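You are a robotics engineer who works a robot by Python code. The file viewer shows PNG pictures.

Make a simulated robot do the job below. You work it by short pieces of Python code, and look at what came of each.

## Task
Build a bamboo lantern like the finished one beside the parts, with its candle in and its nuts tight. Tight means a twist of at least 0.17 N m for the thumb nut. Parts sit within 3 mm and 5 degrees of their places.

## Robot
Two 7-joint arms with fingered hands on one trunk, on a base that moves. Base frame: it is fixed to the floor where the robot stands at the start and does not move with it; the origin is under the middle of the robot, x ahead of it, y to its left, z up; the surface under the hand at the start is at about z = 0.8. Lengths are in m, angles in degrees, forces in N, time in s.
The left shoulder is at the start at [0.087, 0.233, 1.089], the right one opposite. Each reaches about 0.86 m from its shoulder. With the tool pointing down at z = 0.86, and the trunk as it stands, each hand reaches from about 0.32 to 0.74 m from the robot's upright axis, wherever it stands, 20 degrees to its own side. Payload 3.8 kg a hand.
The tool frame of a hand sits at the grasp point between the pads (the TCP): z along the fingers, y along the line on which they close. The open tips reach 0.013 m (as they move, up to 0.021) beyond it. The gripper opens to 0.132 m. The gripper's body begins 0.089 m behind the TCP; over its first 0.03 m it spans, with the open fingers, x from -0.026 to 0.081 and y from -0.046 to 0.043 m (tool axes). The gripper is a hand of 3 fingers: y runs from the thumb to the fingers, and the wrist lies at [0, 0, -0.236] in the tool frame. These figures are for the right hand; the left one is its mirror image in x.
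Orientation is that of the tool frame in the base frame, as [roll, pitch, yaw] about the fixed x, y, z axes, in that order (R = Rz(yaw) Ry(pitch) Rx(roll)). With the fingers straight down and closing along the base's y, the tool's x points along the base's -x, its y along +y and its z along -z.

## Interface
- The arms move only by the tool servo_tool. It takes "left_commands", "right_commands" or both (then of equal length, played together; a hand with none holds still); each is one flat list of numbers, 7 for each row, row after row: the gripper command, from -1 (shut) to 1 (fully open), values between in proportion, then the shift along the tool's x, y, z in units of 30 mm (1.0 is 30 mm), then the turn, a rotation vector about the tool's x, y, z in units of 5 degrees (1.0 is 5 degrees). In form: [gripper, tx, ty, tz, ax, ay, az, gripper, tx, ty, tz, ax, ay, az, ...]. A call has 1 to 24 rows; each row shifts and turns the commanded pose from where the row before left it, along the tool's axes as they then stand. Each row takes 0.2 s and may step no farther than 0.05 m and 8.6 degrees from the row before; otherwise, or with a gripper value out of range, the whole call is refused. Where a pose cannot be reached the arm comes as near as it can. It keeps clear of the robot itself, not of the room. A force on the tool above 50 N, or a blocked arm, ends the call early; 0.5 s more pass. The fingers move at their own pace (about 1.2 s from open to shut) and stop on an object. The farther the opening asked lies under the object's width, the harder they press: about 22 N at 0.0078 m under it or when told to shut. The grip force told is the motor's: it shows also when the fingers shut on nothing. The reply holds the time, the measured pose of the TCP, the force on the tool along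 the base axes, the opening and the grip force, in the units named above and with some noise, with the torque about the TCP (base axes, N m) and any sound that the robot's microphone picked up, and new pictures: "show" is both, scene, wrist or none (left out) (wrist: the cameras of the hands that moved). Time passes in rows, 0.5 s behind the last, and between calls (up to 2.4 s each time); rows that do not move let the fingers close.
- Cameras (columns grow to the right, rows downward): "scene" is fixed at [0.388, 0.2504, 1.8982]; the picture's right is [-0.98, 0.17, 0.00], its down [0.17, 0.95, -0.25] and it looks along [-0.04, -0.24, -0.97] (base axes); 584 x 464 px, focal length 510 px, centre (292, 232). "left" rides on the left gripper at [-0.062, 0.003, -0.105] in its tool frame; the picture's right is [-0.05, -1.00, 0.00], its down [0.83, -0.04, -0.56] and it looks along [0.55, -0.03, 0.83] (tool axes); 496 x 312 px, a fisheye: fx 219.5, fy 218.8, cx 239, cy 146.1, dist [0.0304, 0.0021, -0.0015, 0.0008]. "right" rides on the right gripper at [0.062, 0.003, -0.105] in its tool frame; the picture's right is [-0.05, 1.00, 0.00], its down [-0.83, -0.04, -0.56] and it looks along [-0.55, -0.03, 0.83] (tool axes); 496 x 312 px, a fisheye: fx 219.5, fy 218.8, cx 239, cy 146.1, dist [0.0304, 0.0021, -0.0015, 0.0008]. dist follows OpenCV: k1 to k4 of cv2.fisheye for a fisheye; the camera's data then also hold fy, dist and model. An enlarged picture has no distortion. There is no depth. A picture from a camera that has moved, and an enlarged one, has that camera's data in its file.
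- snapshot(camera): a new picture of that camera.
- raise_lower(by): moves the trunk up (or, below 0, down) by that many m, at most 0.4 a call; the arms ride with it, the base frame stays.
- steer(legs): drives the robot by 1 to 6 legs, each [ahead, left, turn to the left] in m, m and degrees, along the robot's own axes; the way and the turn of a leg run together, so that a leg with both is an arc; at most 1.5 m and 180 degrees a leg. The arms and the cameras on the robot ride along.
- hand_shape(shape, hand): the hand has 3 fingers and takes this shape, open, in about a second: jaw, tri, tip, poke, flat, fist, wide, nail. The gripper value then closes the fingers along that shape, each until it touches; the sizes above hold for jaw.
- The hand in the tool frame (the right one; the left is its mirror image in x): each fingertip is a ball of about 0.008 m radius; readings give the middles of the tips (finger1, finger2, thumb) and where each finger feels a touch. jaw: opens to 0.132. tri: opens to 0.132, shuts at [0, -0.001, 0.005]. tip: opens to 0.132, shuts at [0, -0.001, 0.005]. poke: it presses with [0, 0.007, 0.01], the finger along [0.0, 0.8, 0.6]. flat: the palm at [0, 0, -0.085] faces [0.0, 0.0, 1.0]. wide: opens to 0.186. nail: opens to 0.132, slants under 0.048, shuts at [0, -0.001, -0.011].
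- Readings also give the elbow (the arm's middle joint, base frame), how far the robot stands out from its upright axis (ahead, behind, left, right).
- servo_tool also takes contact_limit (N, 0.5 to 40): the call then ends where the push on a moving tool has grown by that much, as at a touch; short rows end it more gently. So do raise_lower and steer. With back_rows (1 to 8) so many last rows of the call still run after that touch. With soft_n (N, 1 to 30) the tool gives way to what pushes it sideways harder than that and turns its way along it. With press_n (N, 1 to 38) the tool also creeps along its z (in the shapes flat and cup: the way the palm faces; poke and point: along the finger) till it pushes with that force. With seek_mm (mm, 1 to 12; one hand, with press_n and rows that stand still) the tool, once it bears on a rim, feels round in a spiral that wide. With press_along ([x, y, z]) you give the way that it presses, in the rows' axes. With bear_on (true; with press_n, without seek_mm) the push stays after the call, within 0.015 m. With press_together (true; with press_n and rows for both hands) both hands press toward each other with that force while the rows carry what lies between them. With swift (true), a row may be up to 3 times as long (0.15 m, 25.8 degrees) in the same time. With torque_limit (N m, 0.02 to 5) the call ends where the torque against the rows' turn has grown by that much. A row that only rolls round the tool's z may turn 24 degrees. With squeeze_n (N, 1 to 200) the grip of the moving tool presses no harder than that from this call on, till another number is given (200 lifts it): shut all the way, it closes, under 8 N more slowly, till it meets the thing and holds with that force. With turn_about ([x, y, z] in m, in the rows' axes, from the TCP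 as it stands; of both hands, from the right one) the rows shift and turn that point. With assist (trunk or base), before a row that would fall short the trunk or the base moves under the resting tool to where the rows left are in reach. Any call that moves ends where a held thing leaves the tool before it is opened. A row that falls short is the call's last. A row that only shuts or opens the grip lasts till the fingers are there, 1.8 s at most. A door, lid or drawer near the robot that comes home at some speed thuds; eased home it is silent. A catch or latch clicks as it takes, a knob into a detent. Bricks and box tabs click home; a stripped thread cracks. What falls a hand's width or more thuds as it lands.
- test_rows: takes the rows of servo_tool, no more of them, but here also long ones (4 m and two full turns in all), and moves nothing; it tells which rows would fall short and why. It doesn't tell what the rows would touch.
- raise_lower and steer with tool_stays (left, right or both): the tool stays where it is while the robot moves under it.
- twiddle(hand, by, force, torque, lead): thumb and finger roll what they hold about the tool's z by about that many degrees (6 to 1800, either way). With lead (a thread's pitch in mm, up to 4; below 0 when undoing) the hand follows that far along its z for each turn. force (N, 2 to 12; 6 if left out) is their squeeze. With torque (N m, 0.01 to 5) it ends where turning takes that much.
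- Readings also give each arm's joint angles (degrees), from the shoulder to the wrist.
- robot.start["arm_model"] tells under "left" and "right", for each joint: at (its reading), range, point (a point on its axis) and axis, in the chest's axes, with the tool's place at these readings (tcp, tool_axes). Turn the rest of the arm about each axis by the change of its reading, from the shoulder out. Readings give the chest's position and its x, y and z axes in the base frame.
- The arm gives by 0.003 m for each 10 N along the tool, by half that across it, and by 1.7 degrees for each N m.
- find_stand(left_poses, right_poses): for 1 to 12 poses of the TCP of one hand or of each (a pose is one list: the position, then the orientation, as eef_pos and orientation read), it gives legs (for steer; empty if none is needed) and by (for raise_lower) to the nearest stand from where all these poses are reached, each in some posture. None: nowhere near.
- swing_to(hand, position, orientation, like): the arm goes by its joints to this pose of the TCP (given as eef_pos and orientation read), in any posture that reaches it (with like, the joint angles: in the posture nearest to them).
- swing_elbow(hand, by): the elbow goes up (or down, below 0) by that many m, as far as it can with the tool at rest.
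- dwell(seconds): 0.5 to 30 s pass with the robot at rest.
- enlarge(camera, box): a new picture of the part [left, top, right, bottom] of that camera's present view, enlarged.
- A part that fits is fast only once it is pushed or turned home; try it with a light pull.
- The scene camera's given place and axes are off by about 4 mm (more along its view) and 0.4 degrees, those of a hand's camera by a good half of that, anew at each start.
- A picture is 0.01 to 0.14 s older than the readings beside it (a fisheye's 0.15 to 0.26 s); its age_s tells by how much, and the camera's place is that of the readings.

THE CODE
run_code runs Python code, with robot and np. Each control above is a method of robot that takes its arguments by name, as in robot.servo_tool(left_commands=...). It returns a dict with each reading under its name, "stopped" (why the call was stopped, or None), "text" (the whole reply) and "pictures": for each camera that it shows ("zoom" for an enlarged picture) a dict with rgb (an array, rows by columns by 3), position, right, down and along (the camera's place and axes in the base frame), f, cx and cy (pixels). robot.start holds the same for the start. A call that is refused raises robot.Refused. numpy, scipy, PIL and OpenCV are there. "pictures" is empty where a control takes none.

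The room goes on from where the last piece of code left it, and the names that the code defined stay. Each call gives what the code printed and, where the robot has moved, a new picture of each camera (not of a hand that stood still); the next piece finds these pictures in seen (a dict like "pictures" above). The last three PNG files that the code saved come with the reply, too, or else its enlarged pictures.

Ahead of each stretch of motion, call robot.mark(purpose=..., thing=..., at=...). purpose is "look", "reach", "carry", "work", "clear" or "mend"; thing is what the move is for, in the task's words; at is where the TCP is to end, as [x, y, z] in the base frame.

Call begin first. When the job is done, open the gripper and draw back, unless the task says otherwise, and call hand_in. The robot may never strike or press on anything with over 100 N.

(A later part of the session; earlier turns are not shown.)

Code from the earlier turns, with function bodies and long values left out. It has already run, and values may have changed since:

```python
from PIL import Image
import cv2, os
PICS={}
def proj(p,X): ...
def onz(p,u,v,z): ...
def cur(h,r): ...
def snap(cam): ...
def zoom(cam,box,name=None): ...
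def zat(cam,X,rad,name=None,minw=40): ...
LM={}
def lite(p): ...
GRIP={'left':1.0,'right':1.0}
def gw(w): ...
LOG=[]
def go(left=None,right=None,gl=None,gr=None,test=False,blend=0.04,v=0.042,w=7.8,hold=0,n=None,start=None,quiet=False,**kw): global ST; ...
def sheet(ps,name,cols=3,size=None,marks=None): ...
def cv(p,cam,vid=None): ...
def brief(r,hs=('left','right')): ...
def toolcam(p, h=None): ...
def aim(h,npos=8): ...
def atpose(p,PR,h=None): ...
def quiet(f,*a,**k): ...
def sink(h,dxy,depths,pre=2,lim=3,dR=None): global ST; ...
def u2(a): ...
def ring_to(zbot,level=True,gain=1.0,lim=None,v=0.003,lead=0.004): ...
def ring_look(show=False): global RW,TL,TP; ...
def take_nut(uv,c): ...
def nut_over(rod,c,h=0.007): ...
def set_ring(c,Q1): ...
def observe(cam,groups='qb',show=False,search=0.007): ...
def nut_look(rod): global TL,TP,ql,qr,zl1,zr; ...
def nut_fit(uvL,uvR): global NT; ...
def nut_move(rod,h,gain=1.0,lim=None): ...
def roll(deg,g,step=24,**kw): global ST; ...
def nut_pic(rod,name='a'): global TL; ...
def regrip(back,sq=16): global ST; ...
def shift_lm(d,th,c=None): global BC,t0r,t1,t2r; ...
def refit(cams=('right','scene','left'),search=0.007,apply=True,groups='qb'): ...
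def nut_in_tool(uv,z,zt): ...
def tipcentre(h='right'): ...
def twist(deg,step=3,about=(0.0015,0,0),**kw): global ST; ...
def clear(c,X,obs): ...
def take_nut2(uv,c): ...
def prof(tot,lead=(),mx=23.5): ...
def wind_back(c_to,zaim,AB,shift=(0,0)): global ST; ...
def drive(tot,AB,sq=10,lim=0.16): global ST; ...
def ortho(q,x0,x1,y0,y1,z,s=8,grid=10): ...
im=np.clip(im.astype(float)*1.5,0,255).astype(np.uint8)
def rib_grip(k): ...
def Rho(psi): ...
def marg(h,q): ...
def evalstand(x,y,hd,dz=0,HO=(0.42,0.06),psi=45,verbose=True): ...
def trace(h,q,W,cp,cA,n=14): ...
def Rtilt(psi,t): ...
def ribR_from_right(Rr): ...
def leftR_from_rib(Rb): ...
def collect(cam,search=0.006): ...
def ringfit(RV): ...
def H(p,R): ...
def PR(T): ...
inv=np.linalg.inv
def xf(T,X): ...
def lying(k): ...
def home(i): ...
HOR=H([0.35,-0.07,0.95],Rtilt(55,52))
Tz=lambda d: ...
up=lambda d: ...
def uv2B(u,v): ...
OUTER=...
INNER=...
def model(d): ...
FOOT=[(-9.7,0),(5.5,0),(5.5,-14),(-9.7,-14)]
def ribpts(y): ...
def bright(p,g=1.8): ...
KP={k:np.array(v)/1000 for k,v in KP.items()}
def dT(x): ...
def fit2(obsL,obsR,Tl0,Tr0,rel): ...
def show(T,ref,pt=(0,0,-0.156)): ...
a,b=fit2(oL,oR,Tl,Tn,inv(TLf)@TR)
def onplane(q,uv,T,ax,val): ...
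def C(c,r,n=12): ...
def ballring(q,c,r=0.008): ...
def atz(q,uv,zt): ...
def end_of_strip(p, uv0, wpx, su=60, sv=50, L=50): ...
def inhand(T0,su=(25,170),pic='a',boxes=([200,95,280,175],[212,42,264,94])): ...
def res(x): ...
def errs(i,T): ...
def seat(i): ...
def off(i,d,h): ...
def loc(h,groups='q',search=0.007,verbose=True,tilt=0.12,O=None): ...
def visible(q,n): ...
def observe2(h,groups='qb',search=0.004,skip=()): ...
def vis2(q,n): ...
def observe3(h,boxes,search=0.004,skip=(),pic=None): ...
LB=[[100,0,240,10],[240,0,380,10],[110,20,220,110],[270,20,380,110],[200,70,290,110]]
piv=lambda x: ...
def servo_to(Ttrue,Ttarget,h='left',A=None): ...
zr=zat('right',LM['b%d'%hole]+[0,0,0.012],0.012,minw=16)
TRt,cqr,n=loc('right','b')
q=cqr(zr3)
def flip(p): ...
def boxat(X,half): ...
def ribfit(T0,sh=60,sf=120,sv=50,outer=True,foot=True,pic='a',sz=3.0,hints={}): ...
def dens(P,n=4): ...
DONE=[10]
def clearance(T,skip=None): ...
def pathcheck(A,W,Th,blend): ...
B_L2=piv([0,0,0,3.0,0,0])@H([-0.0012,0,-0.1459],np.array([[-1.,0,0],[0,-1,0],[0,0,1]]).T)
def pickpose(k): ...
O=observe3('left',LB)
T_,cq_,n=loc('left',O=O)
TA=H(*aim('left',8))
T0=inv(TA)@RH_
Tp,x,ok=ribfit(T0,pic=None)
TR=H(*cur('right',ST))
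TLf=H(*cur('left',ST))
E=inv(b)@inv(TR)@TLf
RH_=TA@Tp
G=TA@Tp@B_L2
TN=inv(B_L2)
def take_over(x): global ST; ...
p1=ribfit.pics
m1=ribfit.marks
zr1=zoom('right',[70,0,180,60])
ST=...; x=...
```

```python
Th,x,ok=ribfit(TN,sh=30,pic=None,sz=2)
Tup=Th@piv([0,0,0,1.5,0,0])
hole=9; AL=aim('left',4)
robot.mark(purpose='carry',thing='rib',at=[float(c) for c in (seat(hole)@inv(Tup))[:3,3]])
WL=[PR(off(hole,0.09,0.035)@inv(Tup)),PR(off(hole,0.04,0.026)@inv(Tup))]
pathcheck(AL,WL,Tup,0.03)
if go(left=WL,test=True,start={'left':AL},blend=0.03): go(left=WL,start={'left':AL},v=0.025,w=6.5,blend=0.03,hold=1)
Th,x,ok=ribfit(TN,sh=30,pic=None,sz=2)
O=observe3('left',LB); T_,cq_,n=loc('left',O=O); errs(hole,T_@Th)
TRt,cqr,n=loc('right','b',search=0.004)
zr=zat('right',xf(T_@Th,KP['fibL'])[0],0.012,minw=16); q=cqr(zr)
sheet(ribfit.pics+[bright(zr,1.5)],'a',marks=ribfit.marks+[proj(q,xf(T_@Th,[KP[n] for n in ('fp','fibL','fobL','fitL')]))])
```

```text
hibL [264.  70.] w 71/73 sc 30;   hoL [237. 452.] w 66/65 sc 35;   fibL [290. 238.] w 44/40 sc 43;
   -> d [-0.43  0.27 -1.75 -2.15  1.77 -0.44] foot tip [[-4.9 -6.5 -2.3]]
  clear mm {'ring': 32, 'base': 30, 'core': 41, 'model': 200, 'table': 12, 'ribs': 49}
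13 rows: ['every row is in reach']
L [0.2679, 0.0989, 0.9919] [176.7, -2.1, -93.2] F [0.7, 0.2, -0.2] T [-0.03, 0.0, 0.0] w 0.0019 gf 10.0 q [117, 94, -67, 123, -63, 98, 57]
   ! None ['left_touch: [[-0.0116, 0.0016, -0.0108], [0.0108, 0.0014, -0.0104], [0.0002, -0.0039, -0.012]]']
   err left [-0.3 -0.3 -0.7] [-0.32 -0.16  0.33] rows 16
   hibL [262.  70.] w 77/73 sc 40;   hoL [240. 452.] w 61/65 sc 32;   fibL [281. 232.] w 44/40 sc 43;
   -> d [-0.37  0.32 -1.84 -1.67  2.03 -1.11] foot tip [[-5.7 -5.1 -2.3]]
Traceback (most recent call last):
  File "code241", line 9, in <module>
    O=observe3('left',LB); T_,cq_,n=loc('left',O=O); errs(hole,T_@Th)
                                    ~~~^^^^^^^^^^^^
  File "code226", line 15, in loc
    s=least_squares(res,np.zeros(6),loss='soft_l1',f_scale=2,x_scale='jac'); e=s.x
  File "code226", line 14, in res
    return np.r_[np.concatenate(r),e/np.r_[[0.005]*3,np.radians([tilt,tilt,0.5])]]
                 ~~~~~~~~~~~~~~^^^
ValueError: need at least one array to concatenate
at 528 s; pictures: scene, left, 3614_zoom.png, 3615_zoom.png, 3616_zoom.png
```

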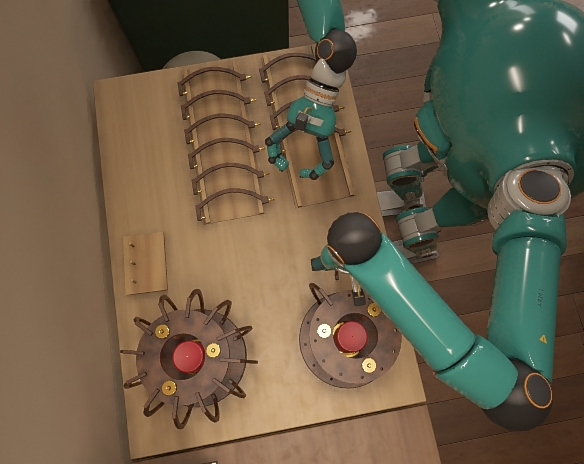

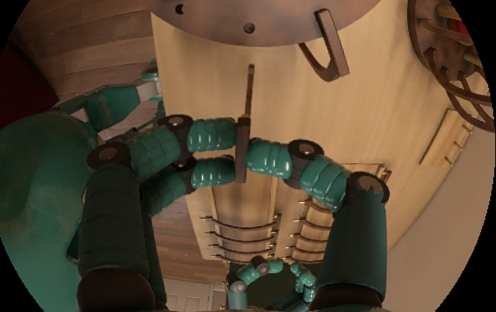

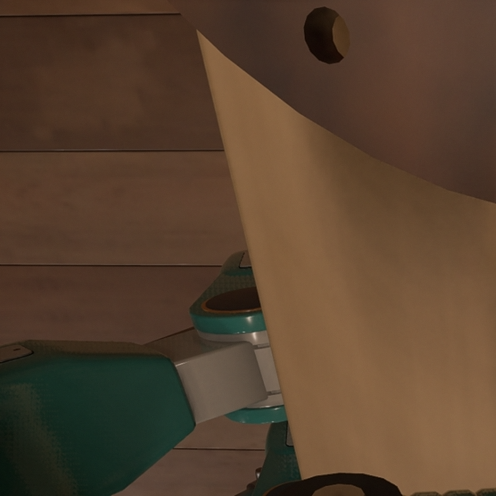

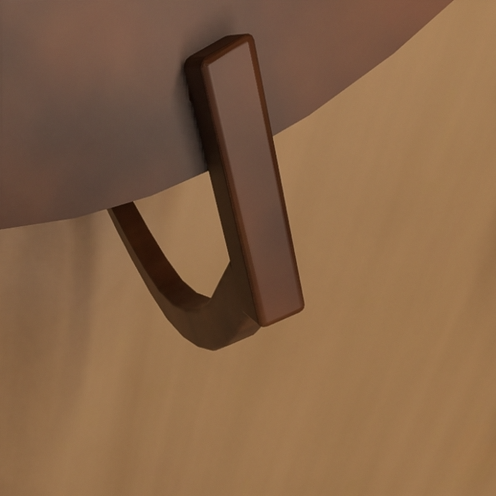

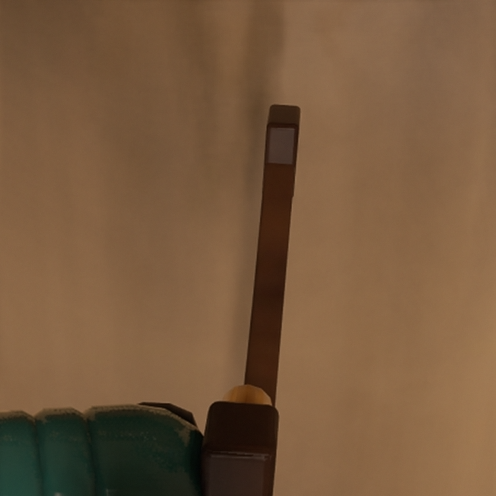

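```python
def circfit(p,q,X,r,search=0.004,s=8,poly=False):
    # centre of a circle of radius r lying level at X, by its rim's gradient, in a rectified patch; returns uv, score, coverage
    half=r+search+0.0012; n=int(half*1000*s); ax=np.arange(-n,n+1)/s/1000
    XX,YY=np.meshgrid(ax,ax); Pn=np.stack([X[0]+XX.ravel(),X[1]+YY.ravel(),np.full(XX.size,X[2])],1)
    if (X-q['position'])@q['along']<0.03: return None
    uv=proj(q,Pn).astype(np.float32); Hh,Ww=p['rgb'].shape[:2]; c=proj(q,C(X,r+0.0015))
    if c.min()<1 or c[:,0].max()>Ww-1 or c[:,1].max()>Hh-1: return None
    im=cv2.remap(np.log(np.asarray(p['rgb']).astype(np.float32)+12),uv[:,0].reshape(XX.shape)-0.5,uv[:,1].reshape(XX.shape)-0.5,cv2.INTER_LINEAR,borderMode=cv2.BORDER_REPLICATE)
    im=cv2.GaussianBlur(im,(0,0),2.0 if poly else 1.2); gx=cv2.Sobel(im,cv2.CV_32F,1,0)/8*s; gy=cv2.Sobel(im,cv2.CV_32F,0,1)/8*s
    m=int(search*1000*s); an=np.linspace(0,2*np.pi,48,endpoint=False); S=[]
    for a_ in an:
        g=np.minimum(np.linalg.norm(gx*np.cos(a_)+gy*np.sin(a_),axis=2),2.5)
        Mx=np.float32([[1,0,n-m+r*1000*s*np.cos(a_)],[0,1,n-m+r*1000*s*np.sin(a_)]])
        S.append(cv2.warpAffine(g,Mx,(2*m+1,2*m+1),flags=cv2.INTER_LINEAR|cv2.WARP_INVERSE_MAP))
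    S=np.array(S); sc=np.sqrt(S).mean(0); i,j=np.unravel_index(sc.argmax(),sc.shape)
    if min(i,j)==0 or max(i,j)==2*m: return None
    sub=lambda a_,b_,c_:0.5*(a_-c_)/(a_-2*b_+c_)
    di=sub(*sc[i-1:i+2,j]); dj=sub(*sc[i,j-1:j+2]); Xc=X+np.array([(j+dj-m),(i+di-m),0])/s/1000
    return proj(q,Xc)[0],float(sc[i,j]),float((S[:,i,j]>0.4).mean()),Xc
NUTC={'n%d'%i:LM['t%d'%i]*[1,1,0]+[0,0,0.9855] for i in range(3)}; LM.update(NUTC)
def observe4(h,boxes,pic=None,groups='qbn',search=0.004):
    best={}; ps=[]; mk=[]
    skip={'b%d'%i for i in DONE}|{'q%d'%((i+1)%12) for i in DONE}
    for bx in boxes:
        p=zoom(h,bx); q=cv(p,h); m=[]
        for n in LM:
            if n[0] not in groups or n in skip or not vis2(q,n): continue
            f=circfit(p,q,LM[n],0.0117 if n[0]=='n' else 0.00295,search,poly=n[0]=='n')
            if f is not None and f[2]>(0.8 if n[0]!='n' else 0.75) and f[1]>0.85:
                m.append(f[0])
                if n not in best or best[n][1]['f']<p['f']: best[n]=(0,lite(p),n,*f[0],f[1],f[2])
        ps.append(bright(p)); mk.append(np.array(m) if m else None)
    observe4.pics=ps; observe4.marks=mk
    if pic: sheet(ps,pic,marks=mk)
    return list(best.values())
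LB0=[[100,0,240,10],[190,0,310,10],[240,0,380,10]]
O=observe4('left',LB0,pic='b'); print([(o[2],round(o[5],2),round(o[6],2)) for o in O])
T_,cq_,n=loc('left',O=[o for o in O if o[2][0]!='n']); errs(hole,T_@Th)
TRt,cqr,n=loc('right','b',search=0.004)
zr=zat('right',xf(T_@Th,KP['fibL'])[0],0.012,minw=16); q=cqr(zr)
sheet(ribfit.pics+[bright(zr,1.5)],'a',marks=ribfit.marks+[proj(q,xf(T_@Th,[KP[n] for n in ('fp','fibL','fobL','fitL')]))])
```

```text
[('q8', 1.58, 1.0), ('q9', 1.36, 1.0), ('q10', 1.32, 1.0)]
  loc left ['q8', 'q9', 'q10'] rms 0.02 corr [-1.05 -2.73 -0.56 -0.01 -0.   -0.12]
  foot tip - hole (inward,tang,down) [-42.93   3.43 -10.86]  hook tip - hole [-43.14   0.71 -15.52]
  loc right ['b0', 'b1', 'b6', 'b7', 'b8', 'b11'] rms 0.03 corr [ 0.05  2.08 -0.54 -0.02  0.05  0.06]
at 528 s; pictures: b.png, a.png
```

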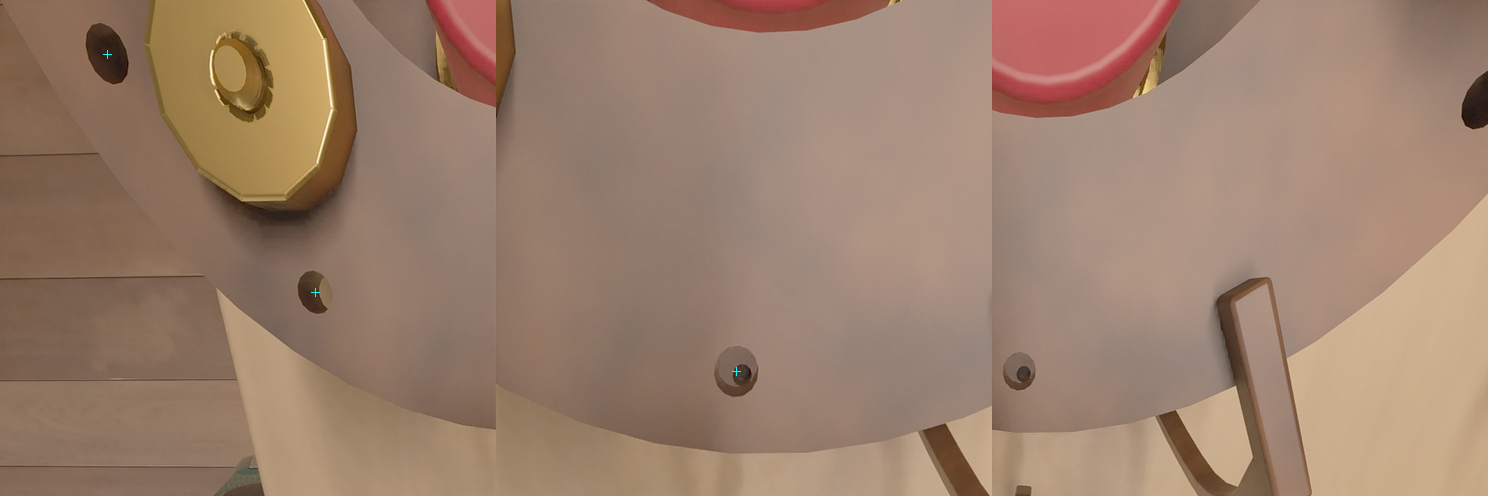

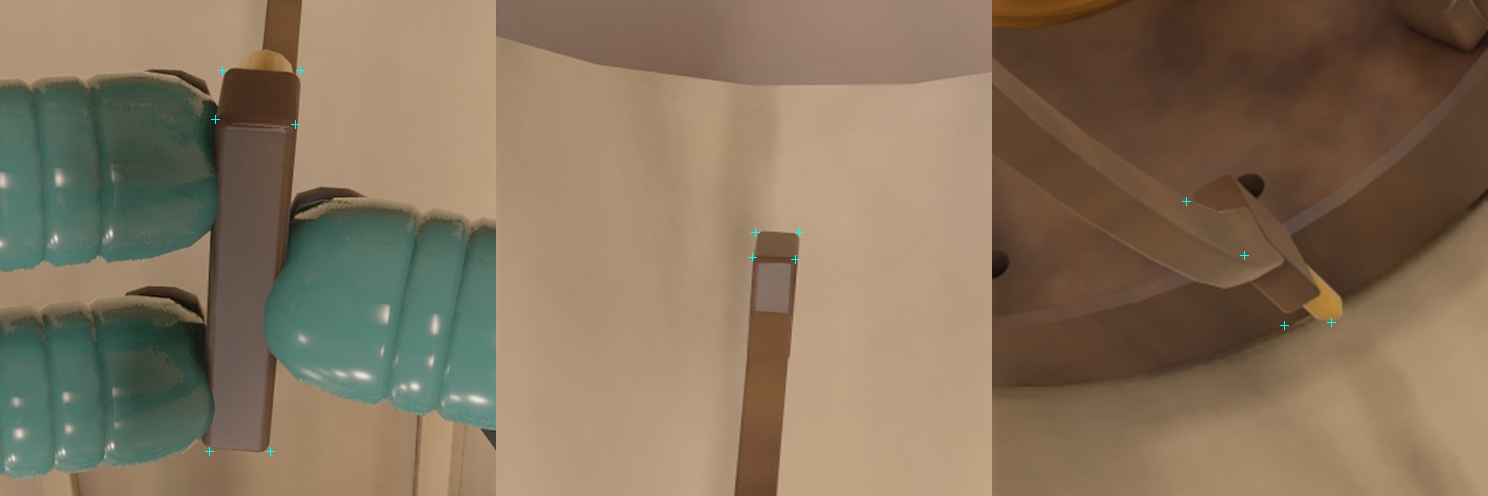

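```python
zz=zoom('left',[238,16,262,40]); qq=cq_(zz)
X=xf(T_@Th,KP['fp'])[0]; Rb=home(hole)[:3,:3]; print(proj(q,X),[ (proj(q,X+Rb[:,k]*0.001)-proj(q,X)).round(1) for k in range(3)])
zr=zat('right',xf(T_@Th,KP['fibL'])[0],0.012,minw=16)
sheet([bright(zz),bright(zr,1.5)],'a',marks=[proj(qq,np.vstack([C(LM['b9'],0.00295),C(LM['q10'],0.00295)])),proj(q,np.vstack([C(LM['b9'],0.00295),C(LM['b8'],0.00295),xf(T_@Th,np.array([[a_,y_,b_] for y_ in (-3.05,3.05) for a_,b_ in FOOT+OUTER[1:5]]+[[0,0,15.1]])/1000)]))])
```

```text
[[339.719  322.5974]] [array([[-2.5, -4.4]]), array([[ 5.6, -3.1]]), array([[3.4, 3.3]])]
at 528 s; pictures: a.png
```

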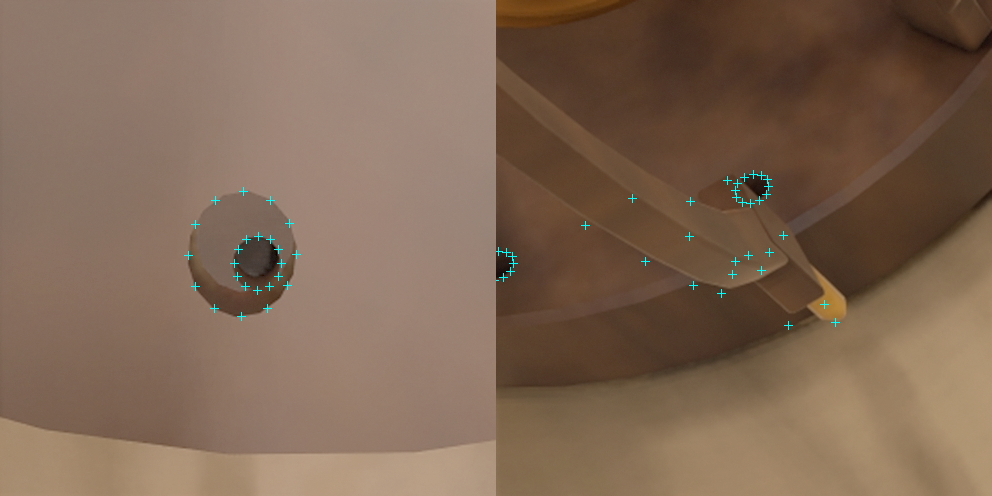

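```python
for k in range(2): Th_b,x,ok=ribfit(TN,sh=30,pic=None,sz=2)
p_=robot.snapshot(camera='left'); print({k:v for k,v in p_['pictures']['left'].items() if k!='rgb'}); print(p_['text'][:300])
O=observe4('left',LB0); T_b,cq_,n=loc('left',O=[o for o in O if o[2][0]!='n']); errs(hole,T_b@Th_b)
sheet(ribfit.pics,'a',marks=ribfit.marks)
```

```text
hibL [262.  70.] w 77/73 sc 40;   hoL [240. 452.] w 61/65 sc 33;   fibL [281. 232.] w 44/40 sc 43;
   -> d [-0.37  0.32 -1.84 -1.67  2.03 -1.11] foot tip [[-5.7 -5.1 -2.3]]
   hibL [262.  70.] w 77/73 sc 40;   hoL [240. 452.] w 61/65 sc 33;   fibL [281. 232.] w 44/40 sc 43;
   -> d [-0.37  0.32 -1.84 -1.67  2.03 -1.11] foot tip [[-5.7 -5.1 -2.3]]
{'position': array([0.2756, 0.1646, 1.0947]), 'right': array([ 0.998 , -0.0063, -0.0634]), 'down': array([ 0.0318, -0.8136,  0.5806]), 'along': array([-0.0552, -0.5814, -0.8117]), 'f': 219.5, 'cx': 239.0, 'cy': 146.1, 'fy': 218.8, 'dist': array([ 0.0304,  0.0021, -0.0015,  0.0008]), 'model': 'fisheye', 'age_s': 0.21}
taken
  loc left ['q8', 'q9', 'q10'] rms 0.02 corr [-1.05 -2.73 -0.56 -0.01 -0.   -0.12]
  foot tip - hole (inward,tang,down) [-42.93   3.43 -10.86]  hook tip - hole [-43.15   0.71 -15.52]
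at 528 s; pictures: a.png
```

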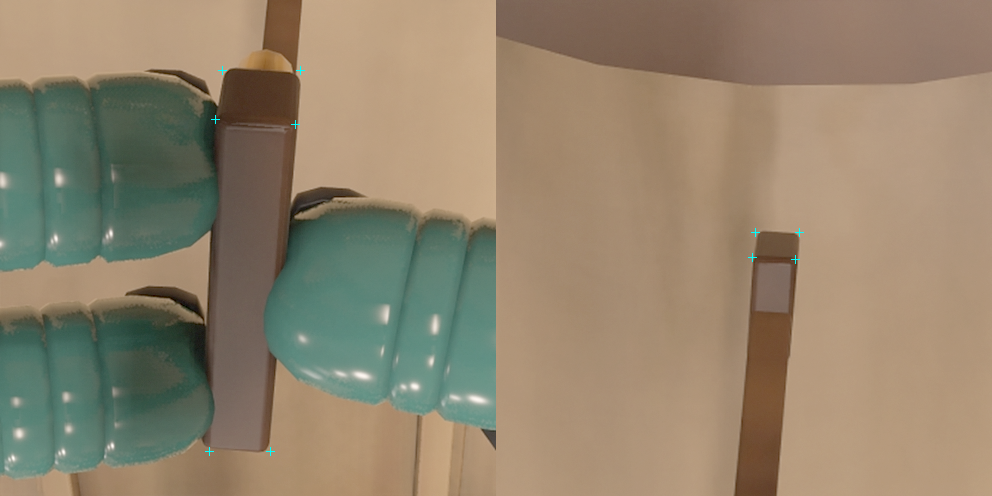

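```python
def bowcheck(Th,hole,cq_):
    qh=LM['q%d'%((hole+1)%12)]; zl=zat('left',qh,0.004,minw=24)
    pts=np.array([[a_,y_,b_] for y_ in (-3.05,3.05) for a_,b_ in dens(np.array(INNER[:5]),3)])/1000
    return bright(zl,2.2),np.vstack([proj(toolcam(zl),xf(Th,pts)),proj(toolcam(zl),xf(Th,[KP['hibL'],KP['hibR']]))])
AL=aim('left',4)
WL=[PR(off(hole,0.0,0.026)@inv(Th)),PR(off(hole,0,0.0205)@inv(Th))]
go(left=WL,start={'left':AL},v=0.011,blend=0.005,hold=2)
O=observe4('left',LB,pic='b'); print([(o[2],round(o[5],2),round(o[6],2)) for o in O])
T_,cq_,n=loc('left',O=[o for o in O if o[2][0]!='n']); errs(hole,T_@Th)
for o in O:
    X=onz(cq_(o[1]),o[3],o[4],LM[o[2]][2]); print(o[2],((X-LM[o[2]])[:2]*1000).round(2),end='; ')
TRt,cqr,n=loc('right','b',search=0.004)
zr=zat('right',LM['b%d'%hole]+[0,0,0.012],0.012,minw=16); q=cqr(zr); pb,mb=bowcheck(Th,hole,cq_)
sheet([pb,bright(zr,1.5)],'a',marks=[mb,proj(q,np.vstack([LM['b9'],xf(T_@Th,np.array([[a_,y_,b_] for y_ in (-3.05,3.05) for a_,b_ in FOOT+OUTER[1:5]]+[[0,0,15.1]])/1000)]))])
```

```text
L [0.2699, 0.139, 0.9862] [175.5, -2.0, -94.1] F [-0.32, -0.27, -0.1] T [0.03, 0.02, -0.04] w 0.0019 gf 10.2 q [114, 99, -67, 121, -64, 98, 48]
   ! None ['left_touch: [[-0.0119, 0.0012, -0.0114], [0.0106, 0.0028, -0.012], [0.0004, -0.0039, -0.0118]]']
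   err left [-0.1 -0.  -0.8] [0.07 0.01 0.05] rows 9
[('b5', 1.58, 1.0), ('q7', 1.58, 1.0), ('q8', 1.58, 1.0), ('b1', 1.53, 1.0), ('q0', 1.58, 1.0), ('q9', 1.58, 1.0), ('q10', 1.43, 1.0)]
  loc left ['b5', 'q7', 'q8', 'b1', 'q0', 'q9', 'q10'] rms 0.02 corr [ 0.72 -0.63 -0.64  0.09  0.02  0.01]
  foot tip - hole (inward,tang,down) [ 0.96  0.35 -5.01]  hook tip - hole [ 0.31  0.69 -9.74]
b5 [0.06 0.  ]; q7 [-0.04 -0.01]; q8 [-0.01  0.01]; b1 [-0.04  0.  ]; q0 [0.01 0.  ]; q9 [-0.01  0.  ]; q10 [ 0.02 -0.  ];   loc right ['b0', 'b1', 'b6', 'b7', 'b8', 'b9', 'b11'] rms 0.02 corr [ 0.    2.04 -0.62 -0.02  0.05  0.04]
at 530 s; pictures: scene, left, b.png, a.png
```

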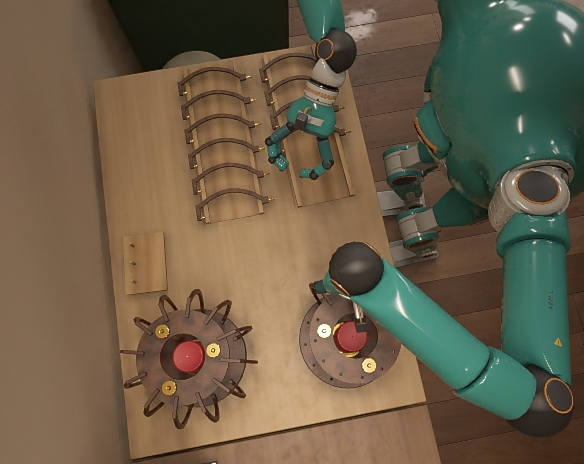

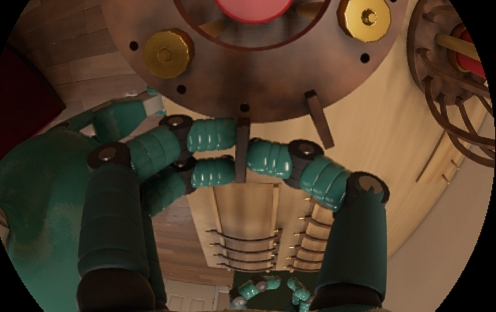

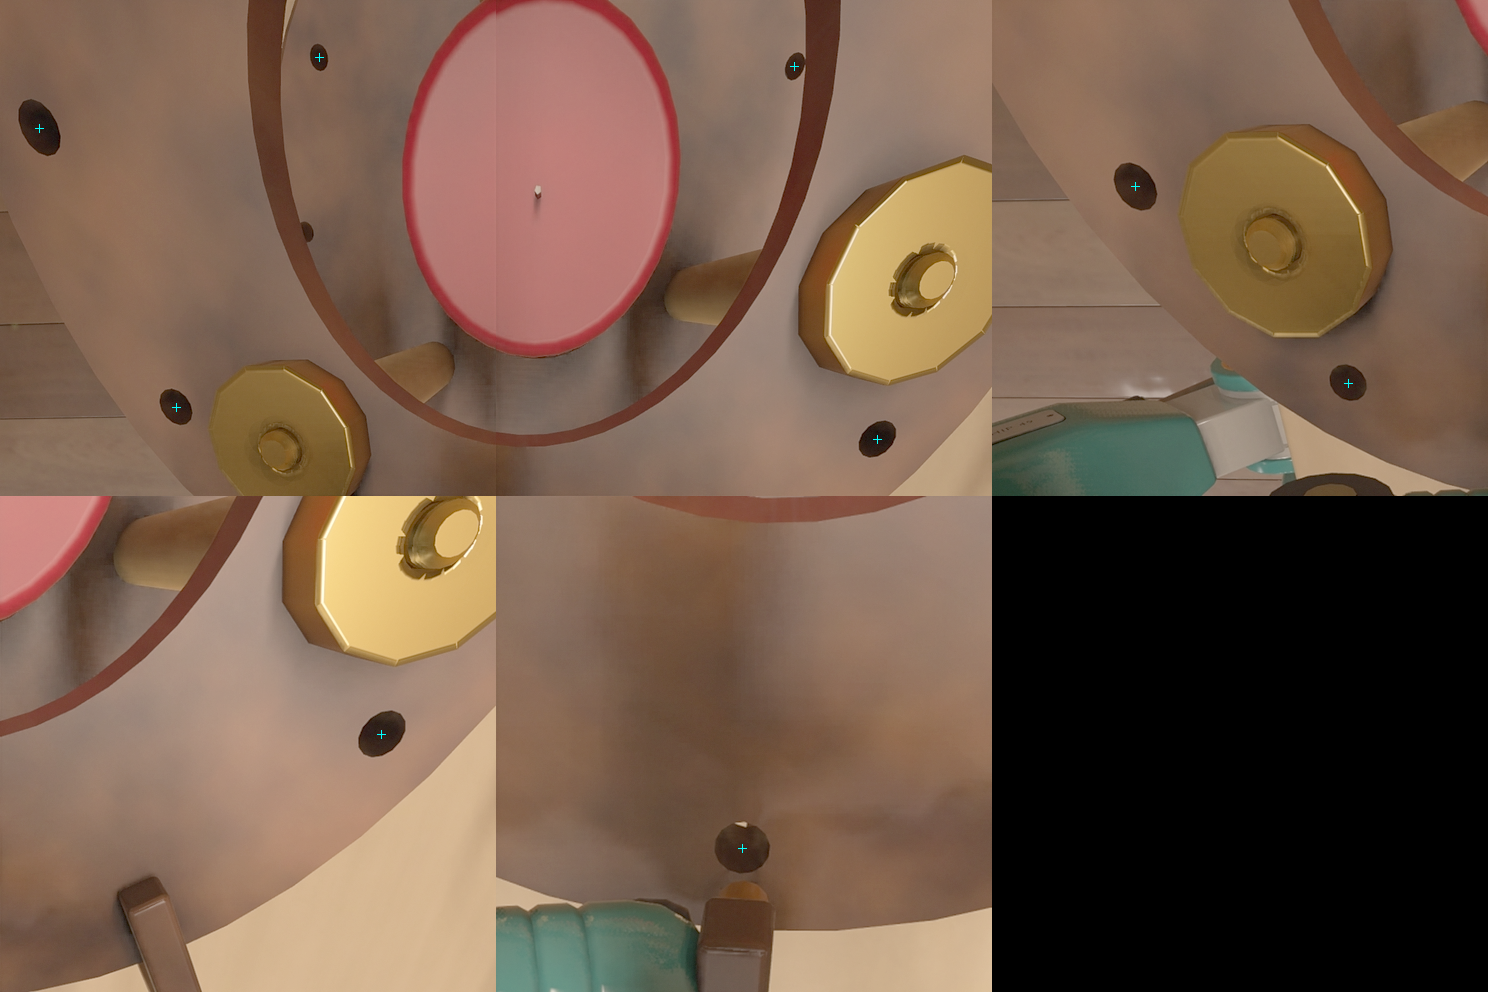

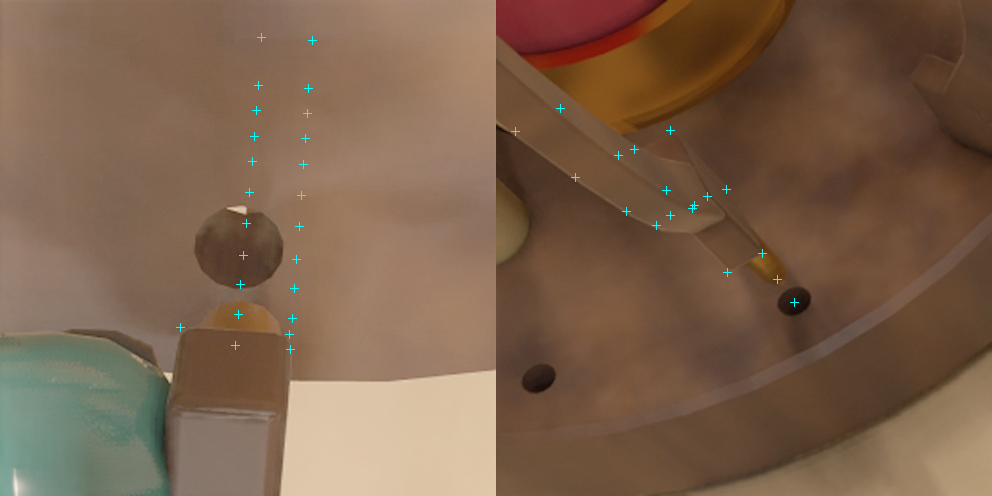

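```python
def insert(hole,T_,Th,gain=1.0):
    f,hh=quiet(errs,hole,T_@Th); e=(0.6*f+0.4*hh)*1000*gain; d=home(hole)[:3,:3]@[-e[0],-e[1],0]
    nail=xf(T_,[[-0.012,0.005,-0.003],[0,-0.005,-0.004]])[:,2].min()-0.9746; tot=min(nail*1000+1.5,15.1-f[2]*1000+1); print('  nail gap %.1f'%(nail*1000),'to seat %.1f'%(15.1-f[2]*1000))
    steps=[1.5,3.5]+list(np.linspace(6.5,tot,int(np.ceil((tot-6.5)/3))+1))
    sink('left',d[:2],steps,pre=0,lim=3)
    O=observe4('left',LB); T2,cq2,n=loc('left',O=[o for o in O if o[2][0]!='n']); f,hh=errs(hole,T2@Th); return T2,cq2,f
T_,cq_,f=insert(hole,T_,Th)
zr0=zat('right',LM['b%d'%hole]+[0,0,0.012],0.012,minw=16)
Tq,x,ok=ribfit(Th,sh=30,pic=None,foot=False,sz=1); p1=ribfit.pics[0]
if f[2]>0.008:
    ST=robot.servo_tool(left_commands=[gw(0.018),0,0,0,0,0,0]); GRIP['left']=gw(0.018); brief(ST,['left'])
    O=observe4('left',LB); T_,cq_,n=loc('left',O=[o for o in O if o[2][0]!='n'])
    TRt,cqr,n=loc('right','b',search=0.004)
    zl3=zoom('left',[205,105,285,185]); Mh=xf(seat(hole),[KP[n] for n in ('hibL','hibR','hitL','hitR','hoL','hoR')])
    zr=zat('right',LM['b%d'%hole]+[0,0,0.012],0.012,minw=16)
    sheet([bright(zr0,1.5),bright(zl3,2),bright(zr,1.5)],'a',marks=[None,proj(cq_(zl3),Mh),proj(cqr(zr),xf(seat(hole),np.array([[a_,y_,b_] for y_ in (-3.05,3.05) for a_,b_ in FOOT])/1000))])
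```

```text
nail gap 15.0 to seat 20.1
  aim [0.27   0.1388 0.9871]
L [0.2692, 0.1372, 0.9716] [175.5, -1.9, -94.2] F [-0.9, 0.8, 0.5] T [-0.03, 0.03, 0.03] w 0.0002 gf 10.1 q [112, 99, -68, 122, -65, 96, 48]
   ! None ['left_touch: [[-0.0116, 0.0024, -0.0112], [0.0109, 0.0012, -0.0082], [0.0002, -0.0049, -0.012]]']
  loc left ['b5', 'b6', 'q8', 'b1', 'q0', 'q9'] rms 0.02 corr [-0.56 -0.88 -0.4   0.06  0.1   0.01]
  foot tip - hole (inward,tang,down) [ 0.31 -0.81 10.47]  hook tip - hole [-0.38 -0.4   5.74]
   hibL [263. 108.] w 73/74 sc 20;   hoL [241. 440.] w 61/65 sc 29;
   -> d [-3.67  0.12  1.02 -0.17 10.01  0.73] foot tip [[-26.   -0.1  -2.5]]
L [0.2694, 0.137, 0.9716] [175.5, -2.0, -94.2] F [-0.06, 0.24, 0.32] T [0.0, -0.03, 0.02] w 0.0174 gf 0.0 q [112, 99, -68, 122, -65, 96, 48]
  loc left ['b5', 'b6', 'q8', 'b1', 'q0', 'q9'] rms 0.02 corr [ 0.1  -0.84 -1.12  0.04  0.09  0.03]
  loc right ['b0', 'b6', 'b7', 'b8', 'b11'] rms 0.03 corr [-0.22  2.1  -0.42 -0.03  0.03  0.03]
at 533 s; pictures: scene, left, a.png
```

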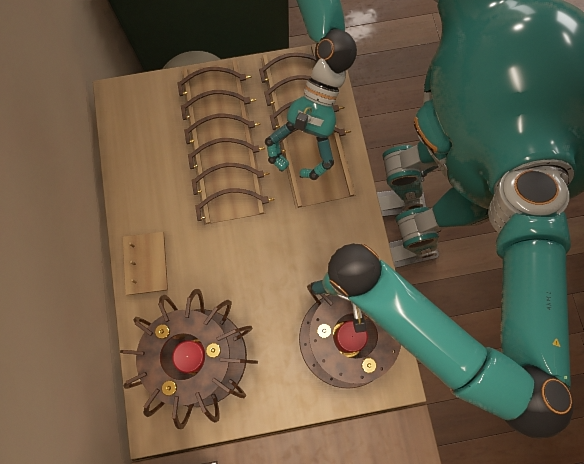

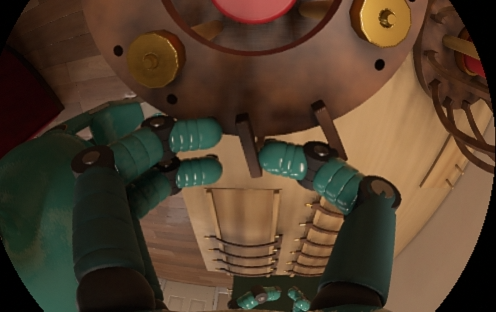

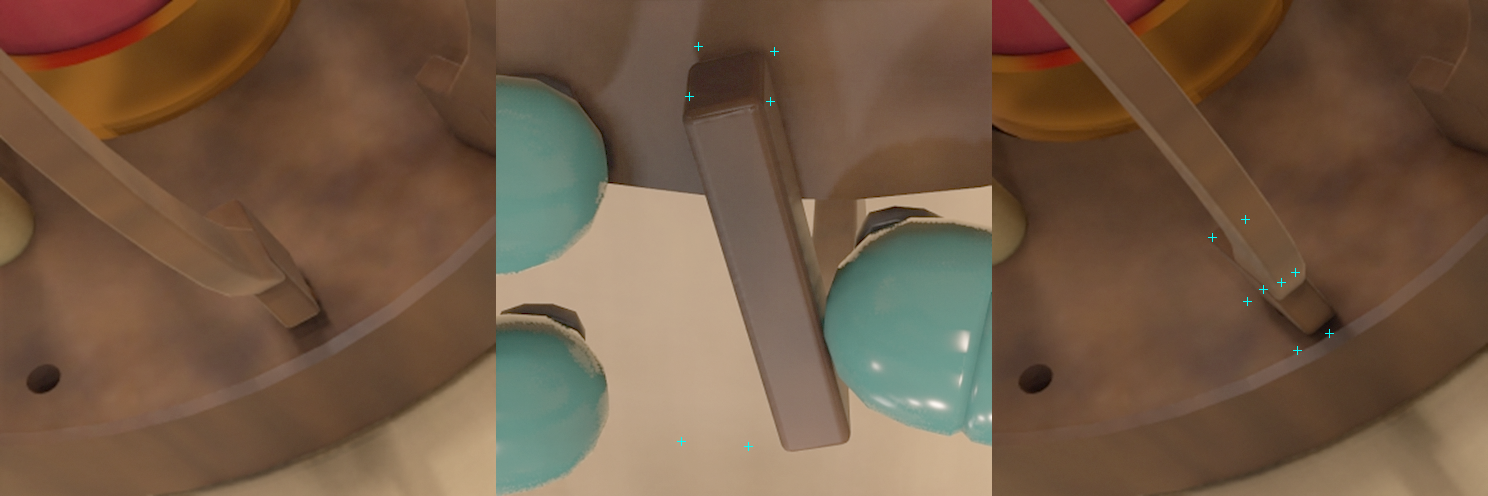

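```python
robot.mark(purpose='mend',thing='rib',at=[float(c) for c in ST['left_eef_pos']])
ST=robot.servo_tool(left_commands=[gw(0.012),0,0,0,0,0,0]+[gw(0.007),0,0,0,0,0,0]+[gw(0.007),0,0,0,0,0,0]); GRIP['left']=gw(0.007); brief(ST,['left']); print(ST['left_fingertips'])
def seatpic(hole,right=True,name='a'):
    global T_,cq_
    O=observe4('left',LB); T_,cq_,n=loc('left',O=[o for o in O if o[2][0]!='n'])
    Mh=xf(seat(hole),[KP[n] for n in ('hibL','hibR','hitL','hitR','hoL','hoR')]); uv=proj(cq_(snap('left')),Mh).mean(0)
    zl3=zoom('left',[uv[0]-42,uv[1]-42,uv[0]+42,uv[1]+42]); ps=[bright(zl3,2)]; mk=[proj(cq_(zl3),Mh)]
    if right:
        TRt,cqr,n=loc('right','b',search=0.004)
        zr=zat('right',LM['b%d'%hole]+[0,0,0.012],0.012,minw=16); ps.append(bright(zr,1.5)); mk.append(proj(cqr(zr),xf(seat(hole),np.array([[a_,y_,b_] for y_ in (-3.05,3.05) for a_,b_ in FOOT])/1000)))
    sheet(ps,name,marks=mk)
seatpic(hole)
```

```text
L [0.2695, 0.1371, 0.9716] [175.5, -2.0, -94.2] F [-0.02, -0.08, -0.04] T [-0.04, -0.02, -0.04] w 0.0073 gf 0.2 q [112, 99, -68, 122, -65, 96, 48]
[[-0.0126, 0.0106, -0.0114], [0.0122, 0.011, -0.0108], [0.0001, -0.0122, -0.012]]
  loc left ['b5', 'b6', 'q8', 'b1', 'q0', 'q9'] rms 0.02 corr [ 0.08 -0.91 -1.12  0.05  0.09  0.03]
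  loc right ['b0', 'b6', 'b7', 'b8', 'b11'] rms 0.02 corr [-0.32  2.05 -0.51 -0.02  0.02  0.02]
at 534 s; pictures: scene, left, a.png
```

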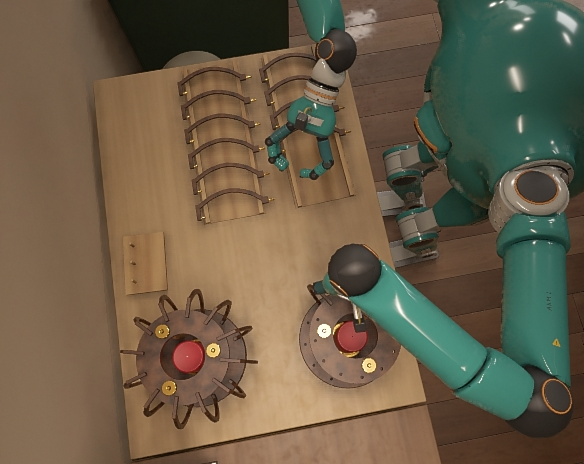

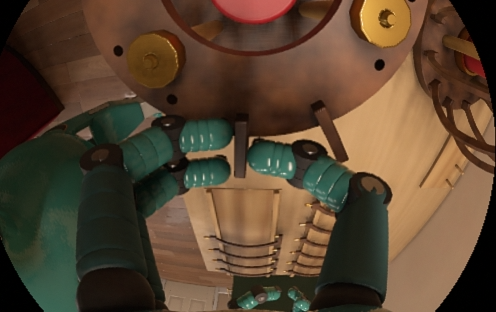

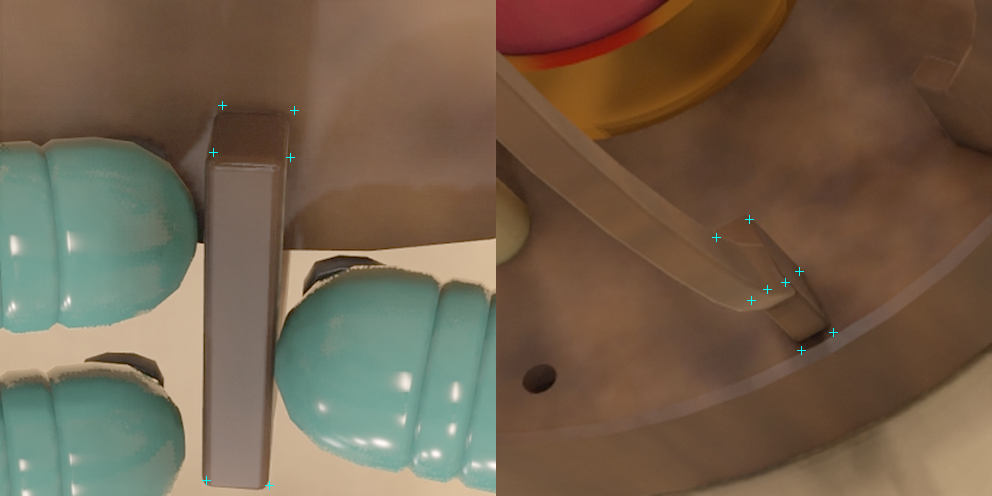

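```python
ST=robot.servo_tool(left_commands=[gw(0.014),0,0,0,0,0,0]*2); GRIP['left']=gw(0.014); brief(ST,['left'])
seatpic(hole)
```

```text
L [0.2694, 0.137, 0.9716] [175.5, -2.0, -94.2] F [-0.12, -0.12, -0.04] T [-0.02, 0.04, -0.01] w 0.0133 gf 0.0 q [112, 99, -68, 122, -65, 96, 48]
  loc left ['b5', 'b6', 'q8', 'b1', 'q0', 'q9'] rms 0.02 corr [ 0.16 -0.87 -1.03  0.03  0.1   0.02]
  loc right ['b0', 'b6', 'b7', 'b8', 'b11'] rms 0.02 corr [-0.21  2.06 -0.51 -0.02  0.02  0.03]
at 535 s; pictures: scene, left, a.png
```

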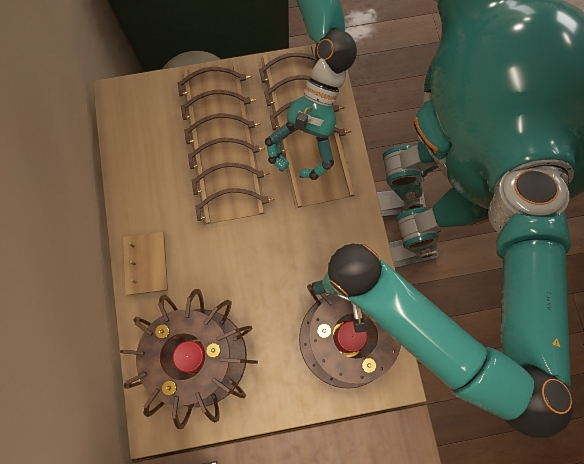

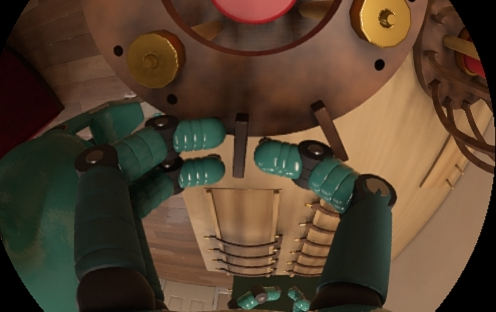

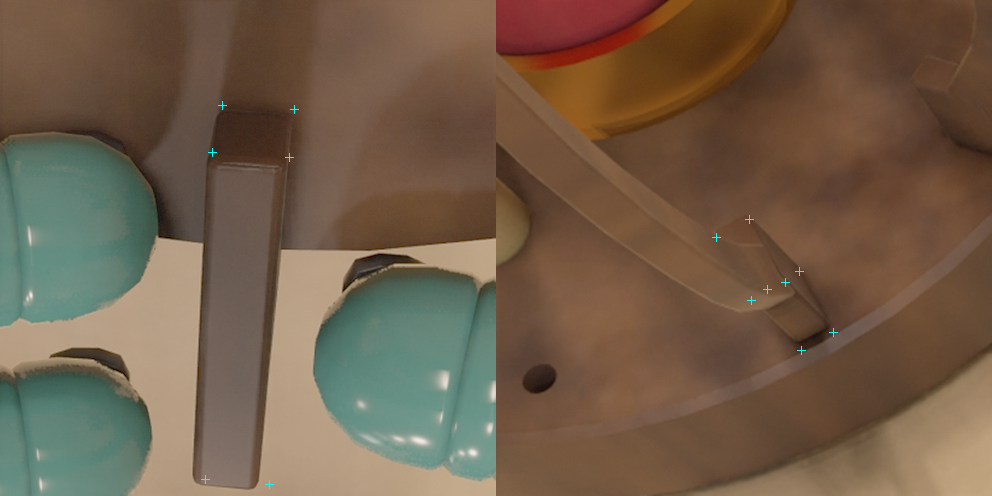

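```python
def hookmarks(i,yaw=0):
    T=seat(i)@H([0.01415,0,0],np.eye(3))@dT([0,0,0,0,0,yaw])@H([-0.01415,0,0],np.eye(3))
    return xf(T,[KP[n] for n in ('hitL','hitR','hotL','hotR')])
z1=zat('left',hookmarks(10).mean(0),0.022,minw=30)
sheet([bright(z1,2)],'a',marks=[proj(cq_(z1),hookmarks(10))])
ST=robot.dwell(seconds=1.0); seatpic(hole,right=False,name='b')
```

```text
loc left ['b5', 'b6', 'q8', 'b1', 'q0', 'q9'] rms 0.02 corr [ 0.15 -0.87 -1.03  0.03  0.1   0.02]
at 536 s; pictures: scene, a.png, b.png
```

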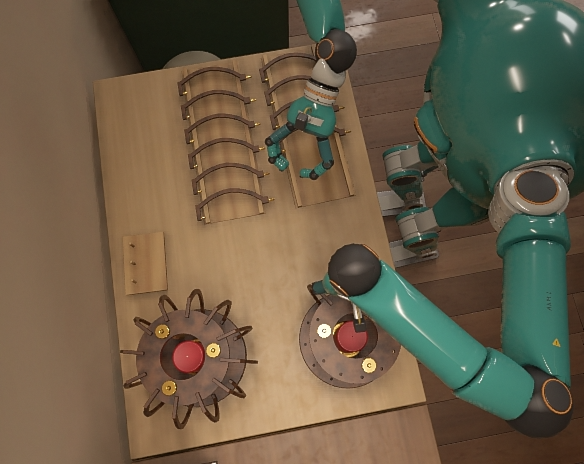

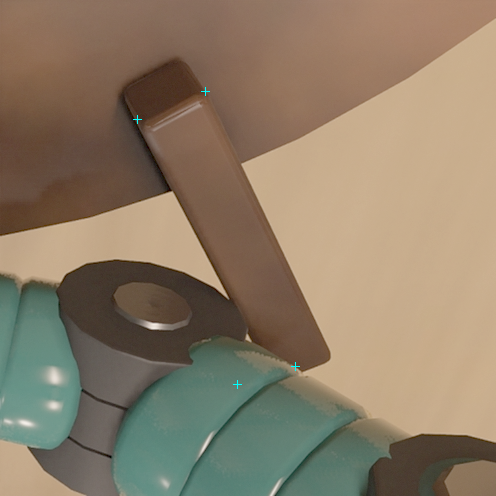

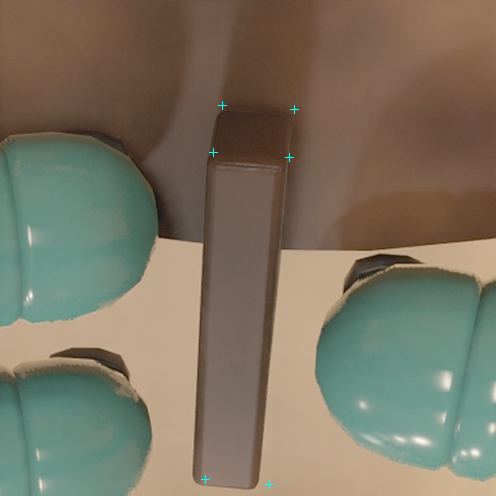

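```python
import os,glob
print(os.getcwd()); fs=sorted(glob.glob('*.png'),key=os.path.getmtime); print(len(fs),[f for f in fs if 'zoom' not in f][-40:])
im=Image.open('3615_zoom.png'); print(im.info)
```

```text
/workdir/runs/start0
45 ['s_candle.png', 's_cup.png', 's_model.png', 's_ribA.png', 'r_rib.png', 's_rhand.png', 'l_rhand.png', 'r_thumb.png', 's_rb.png', 'l_body.png', 'r_wide.png', 'l_hip.png', 's_leg.png', 'r_leg.png', 's_far.png', 'r_cab.png', 's_rib2.png', 'r_rib2.png', 'r_model.png', 'r_rack.png', 'l_base.png', 'r_cup.png', 's_base2.png', 'r_cup2.png', 'l_rh.png', 's_rh.png', 'l_rec.png', 's_cup2.png', 'r_cup4.png', 'l_cup.png', 'r_cup3.png', 's_ribs0.png', 's_ribs1.png', 's_ribs2.png', 's_ribs3.png', 's_rack.png', 'r_can.png', 'r_sl.png', 'a.png', 'b.png']
Traceback (most recent call last):
  File "code250", line 3, in <module>
    im=Image.open('3615_zoom.png'); print(im.info)
FileNotFoundError: [Errno 2] No such file or directory: '3615_zoom.png'
at 536 s; pictures: none, as the robot has not moved
```

```python
zz=zoom('left',[270,20,380,110]); q_=atpose(zz,PR(T_b))
Ti=inv(seat(10))
P_=np.array([xf(Ti,onz(q_,u,v,0.9829))[0] for u,v in ((203,60),(254,36),(260,327),(305,308))])*1000; print(P_.round(1))
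ci=P_[:2].mean(0); co=P_[2:].mean(0); print('yaw at 528 s',np.degrees(np.arctan2(co[1]-ci[1],ci[0]-co[0])))
q_=cq_(z1); P_=np.array([xf(Ti,onz(q_,u,v,0.9829))[0] for u,v in ((139,124),(203,93),(332,358))])*1000; print(P_.round(1)); print('now',np.degrees(np.arctan2(P_[2,1]-P_[1,1],P_[1,0]-P_[2,0])))
```

```text
[[  18.4   -2.4 -160.6]
 [  18.     3.5 -160.5]
 [ -17.1   -2.9 -160.5]
 [ -17.2    3.3 -160.5]]
yaw at 528 s -0.5897845944285568
[[  18.    -3.1 -160.6]
 [  18.5    2.8 -160.6]
 [ -17.     6.6 -160.5]]
now 6.069328929639439
at 536 s; pictures: 3772_zoom.png
```

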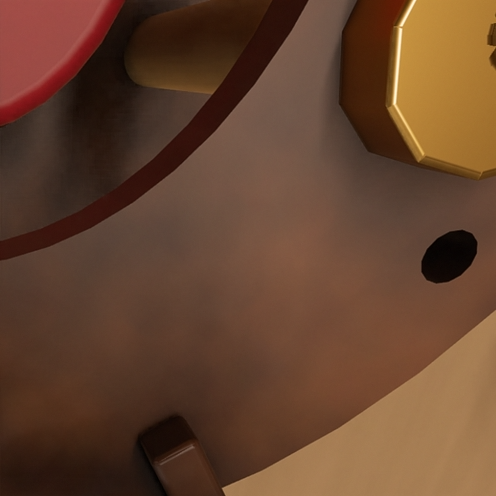

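```python
print(list(PICS))
zr=zat('left',np.array(ST['right_eef_pos']),0.07)
sheet([bright(PICS[k],1.4) for k in ('l_rh','l_rhand','r_thumb','l_cup','r_sl')]+[bright(zr,1.4)],'a')
```

```text
['s_ring', 'r_ring', 'l_base', 's_base', 'r_base', 's_candle', 's_rack', 's_cup', 'r_rack', 's_model', 's_ribA', 'r_rib', 's_rhand', 'l_rhand', 'r_thumb', 's_rb', 'l_body', 'r_wide', 'l_hip', 's_leg', 'r_leg', 's_far', 'r_cab', 's_rib2', 'r_rib2', 'r_model', 'r_cup', 's_base2', 'r_cup2', 'l_rh', 's_rh', 'l_rec', 'r_cup3', 's_cup2', 'r_cup4', 'l_cup', 's_ribs0', 's_ribs1', 's_ribs2', 's_ribs3', 'r_can', 'r_sl', 'a', 'b']
at 536 s; pictures: a.png
```

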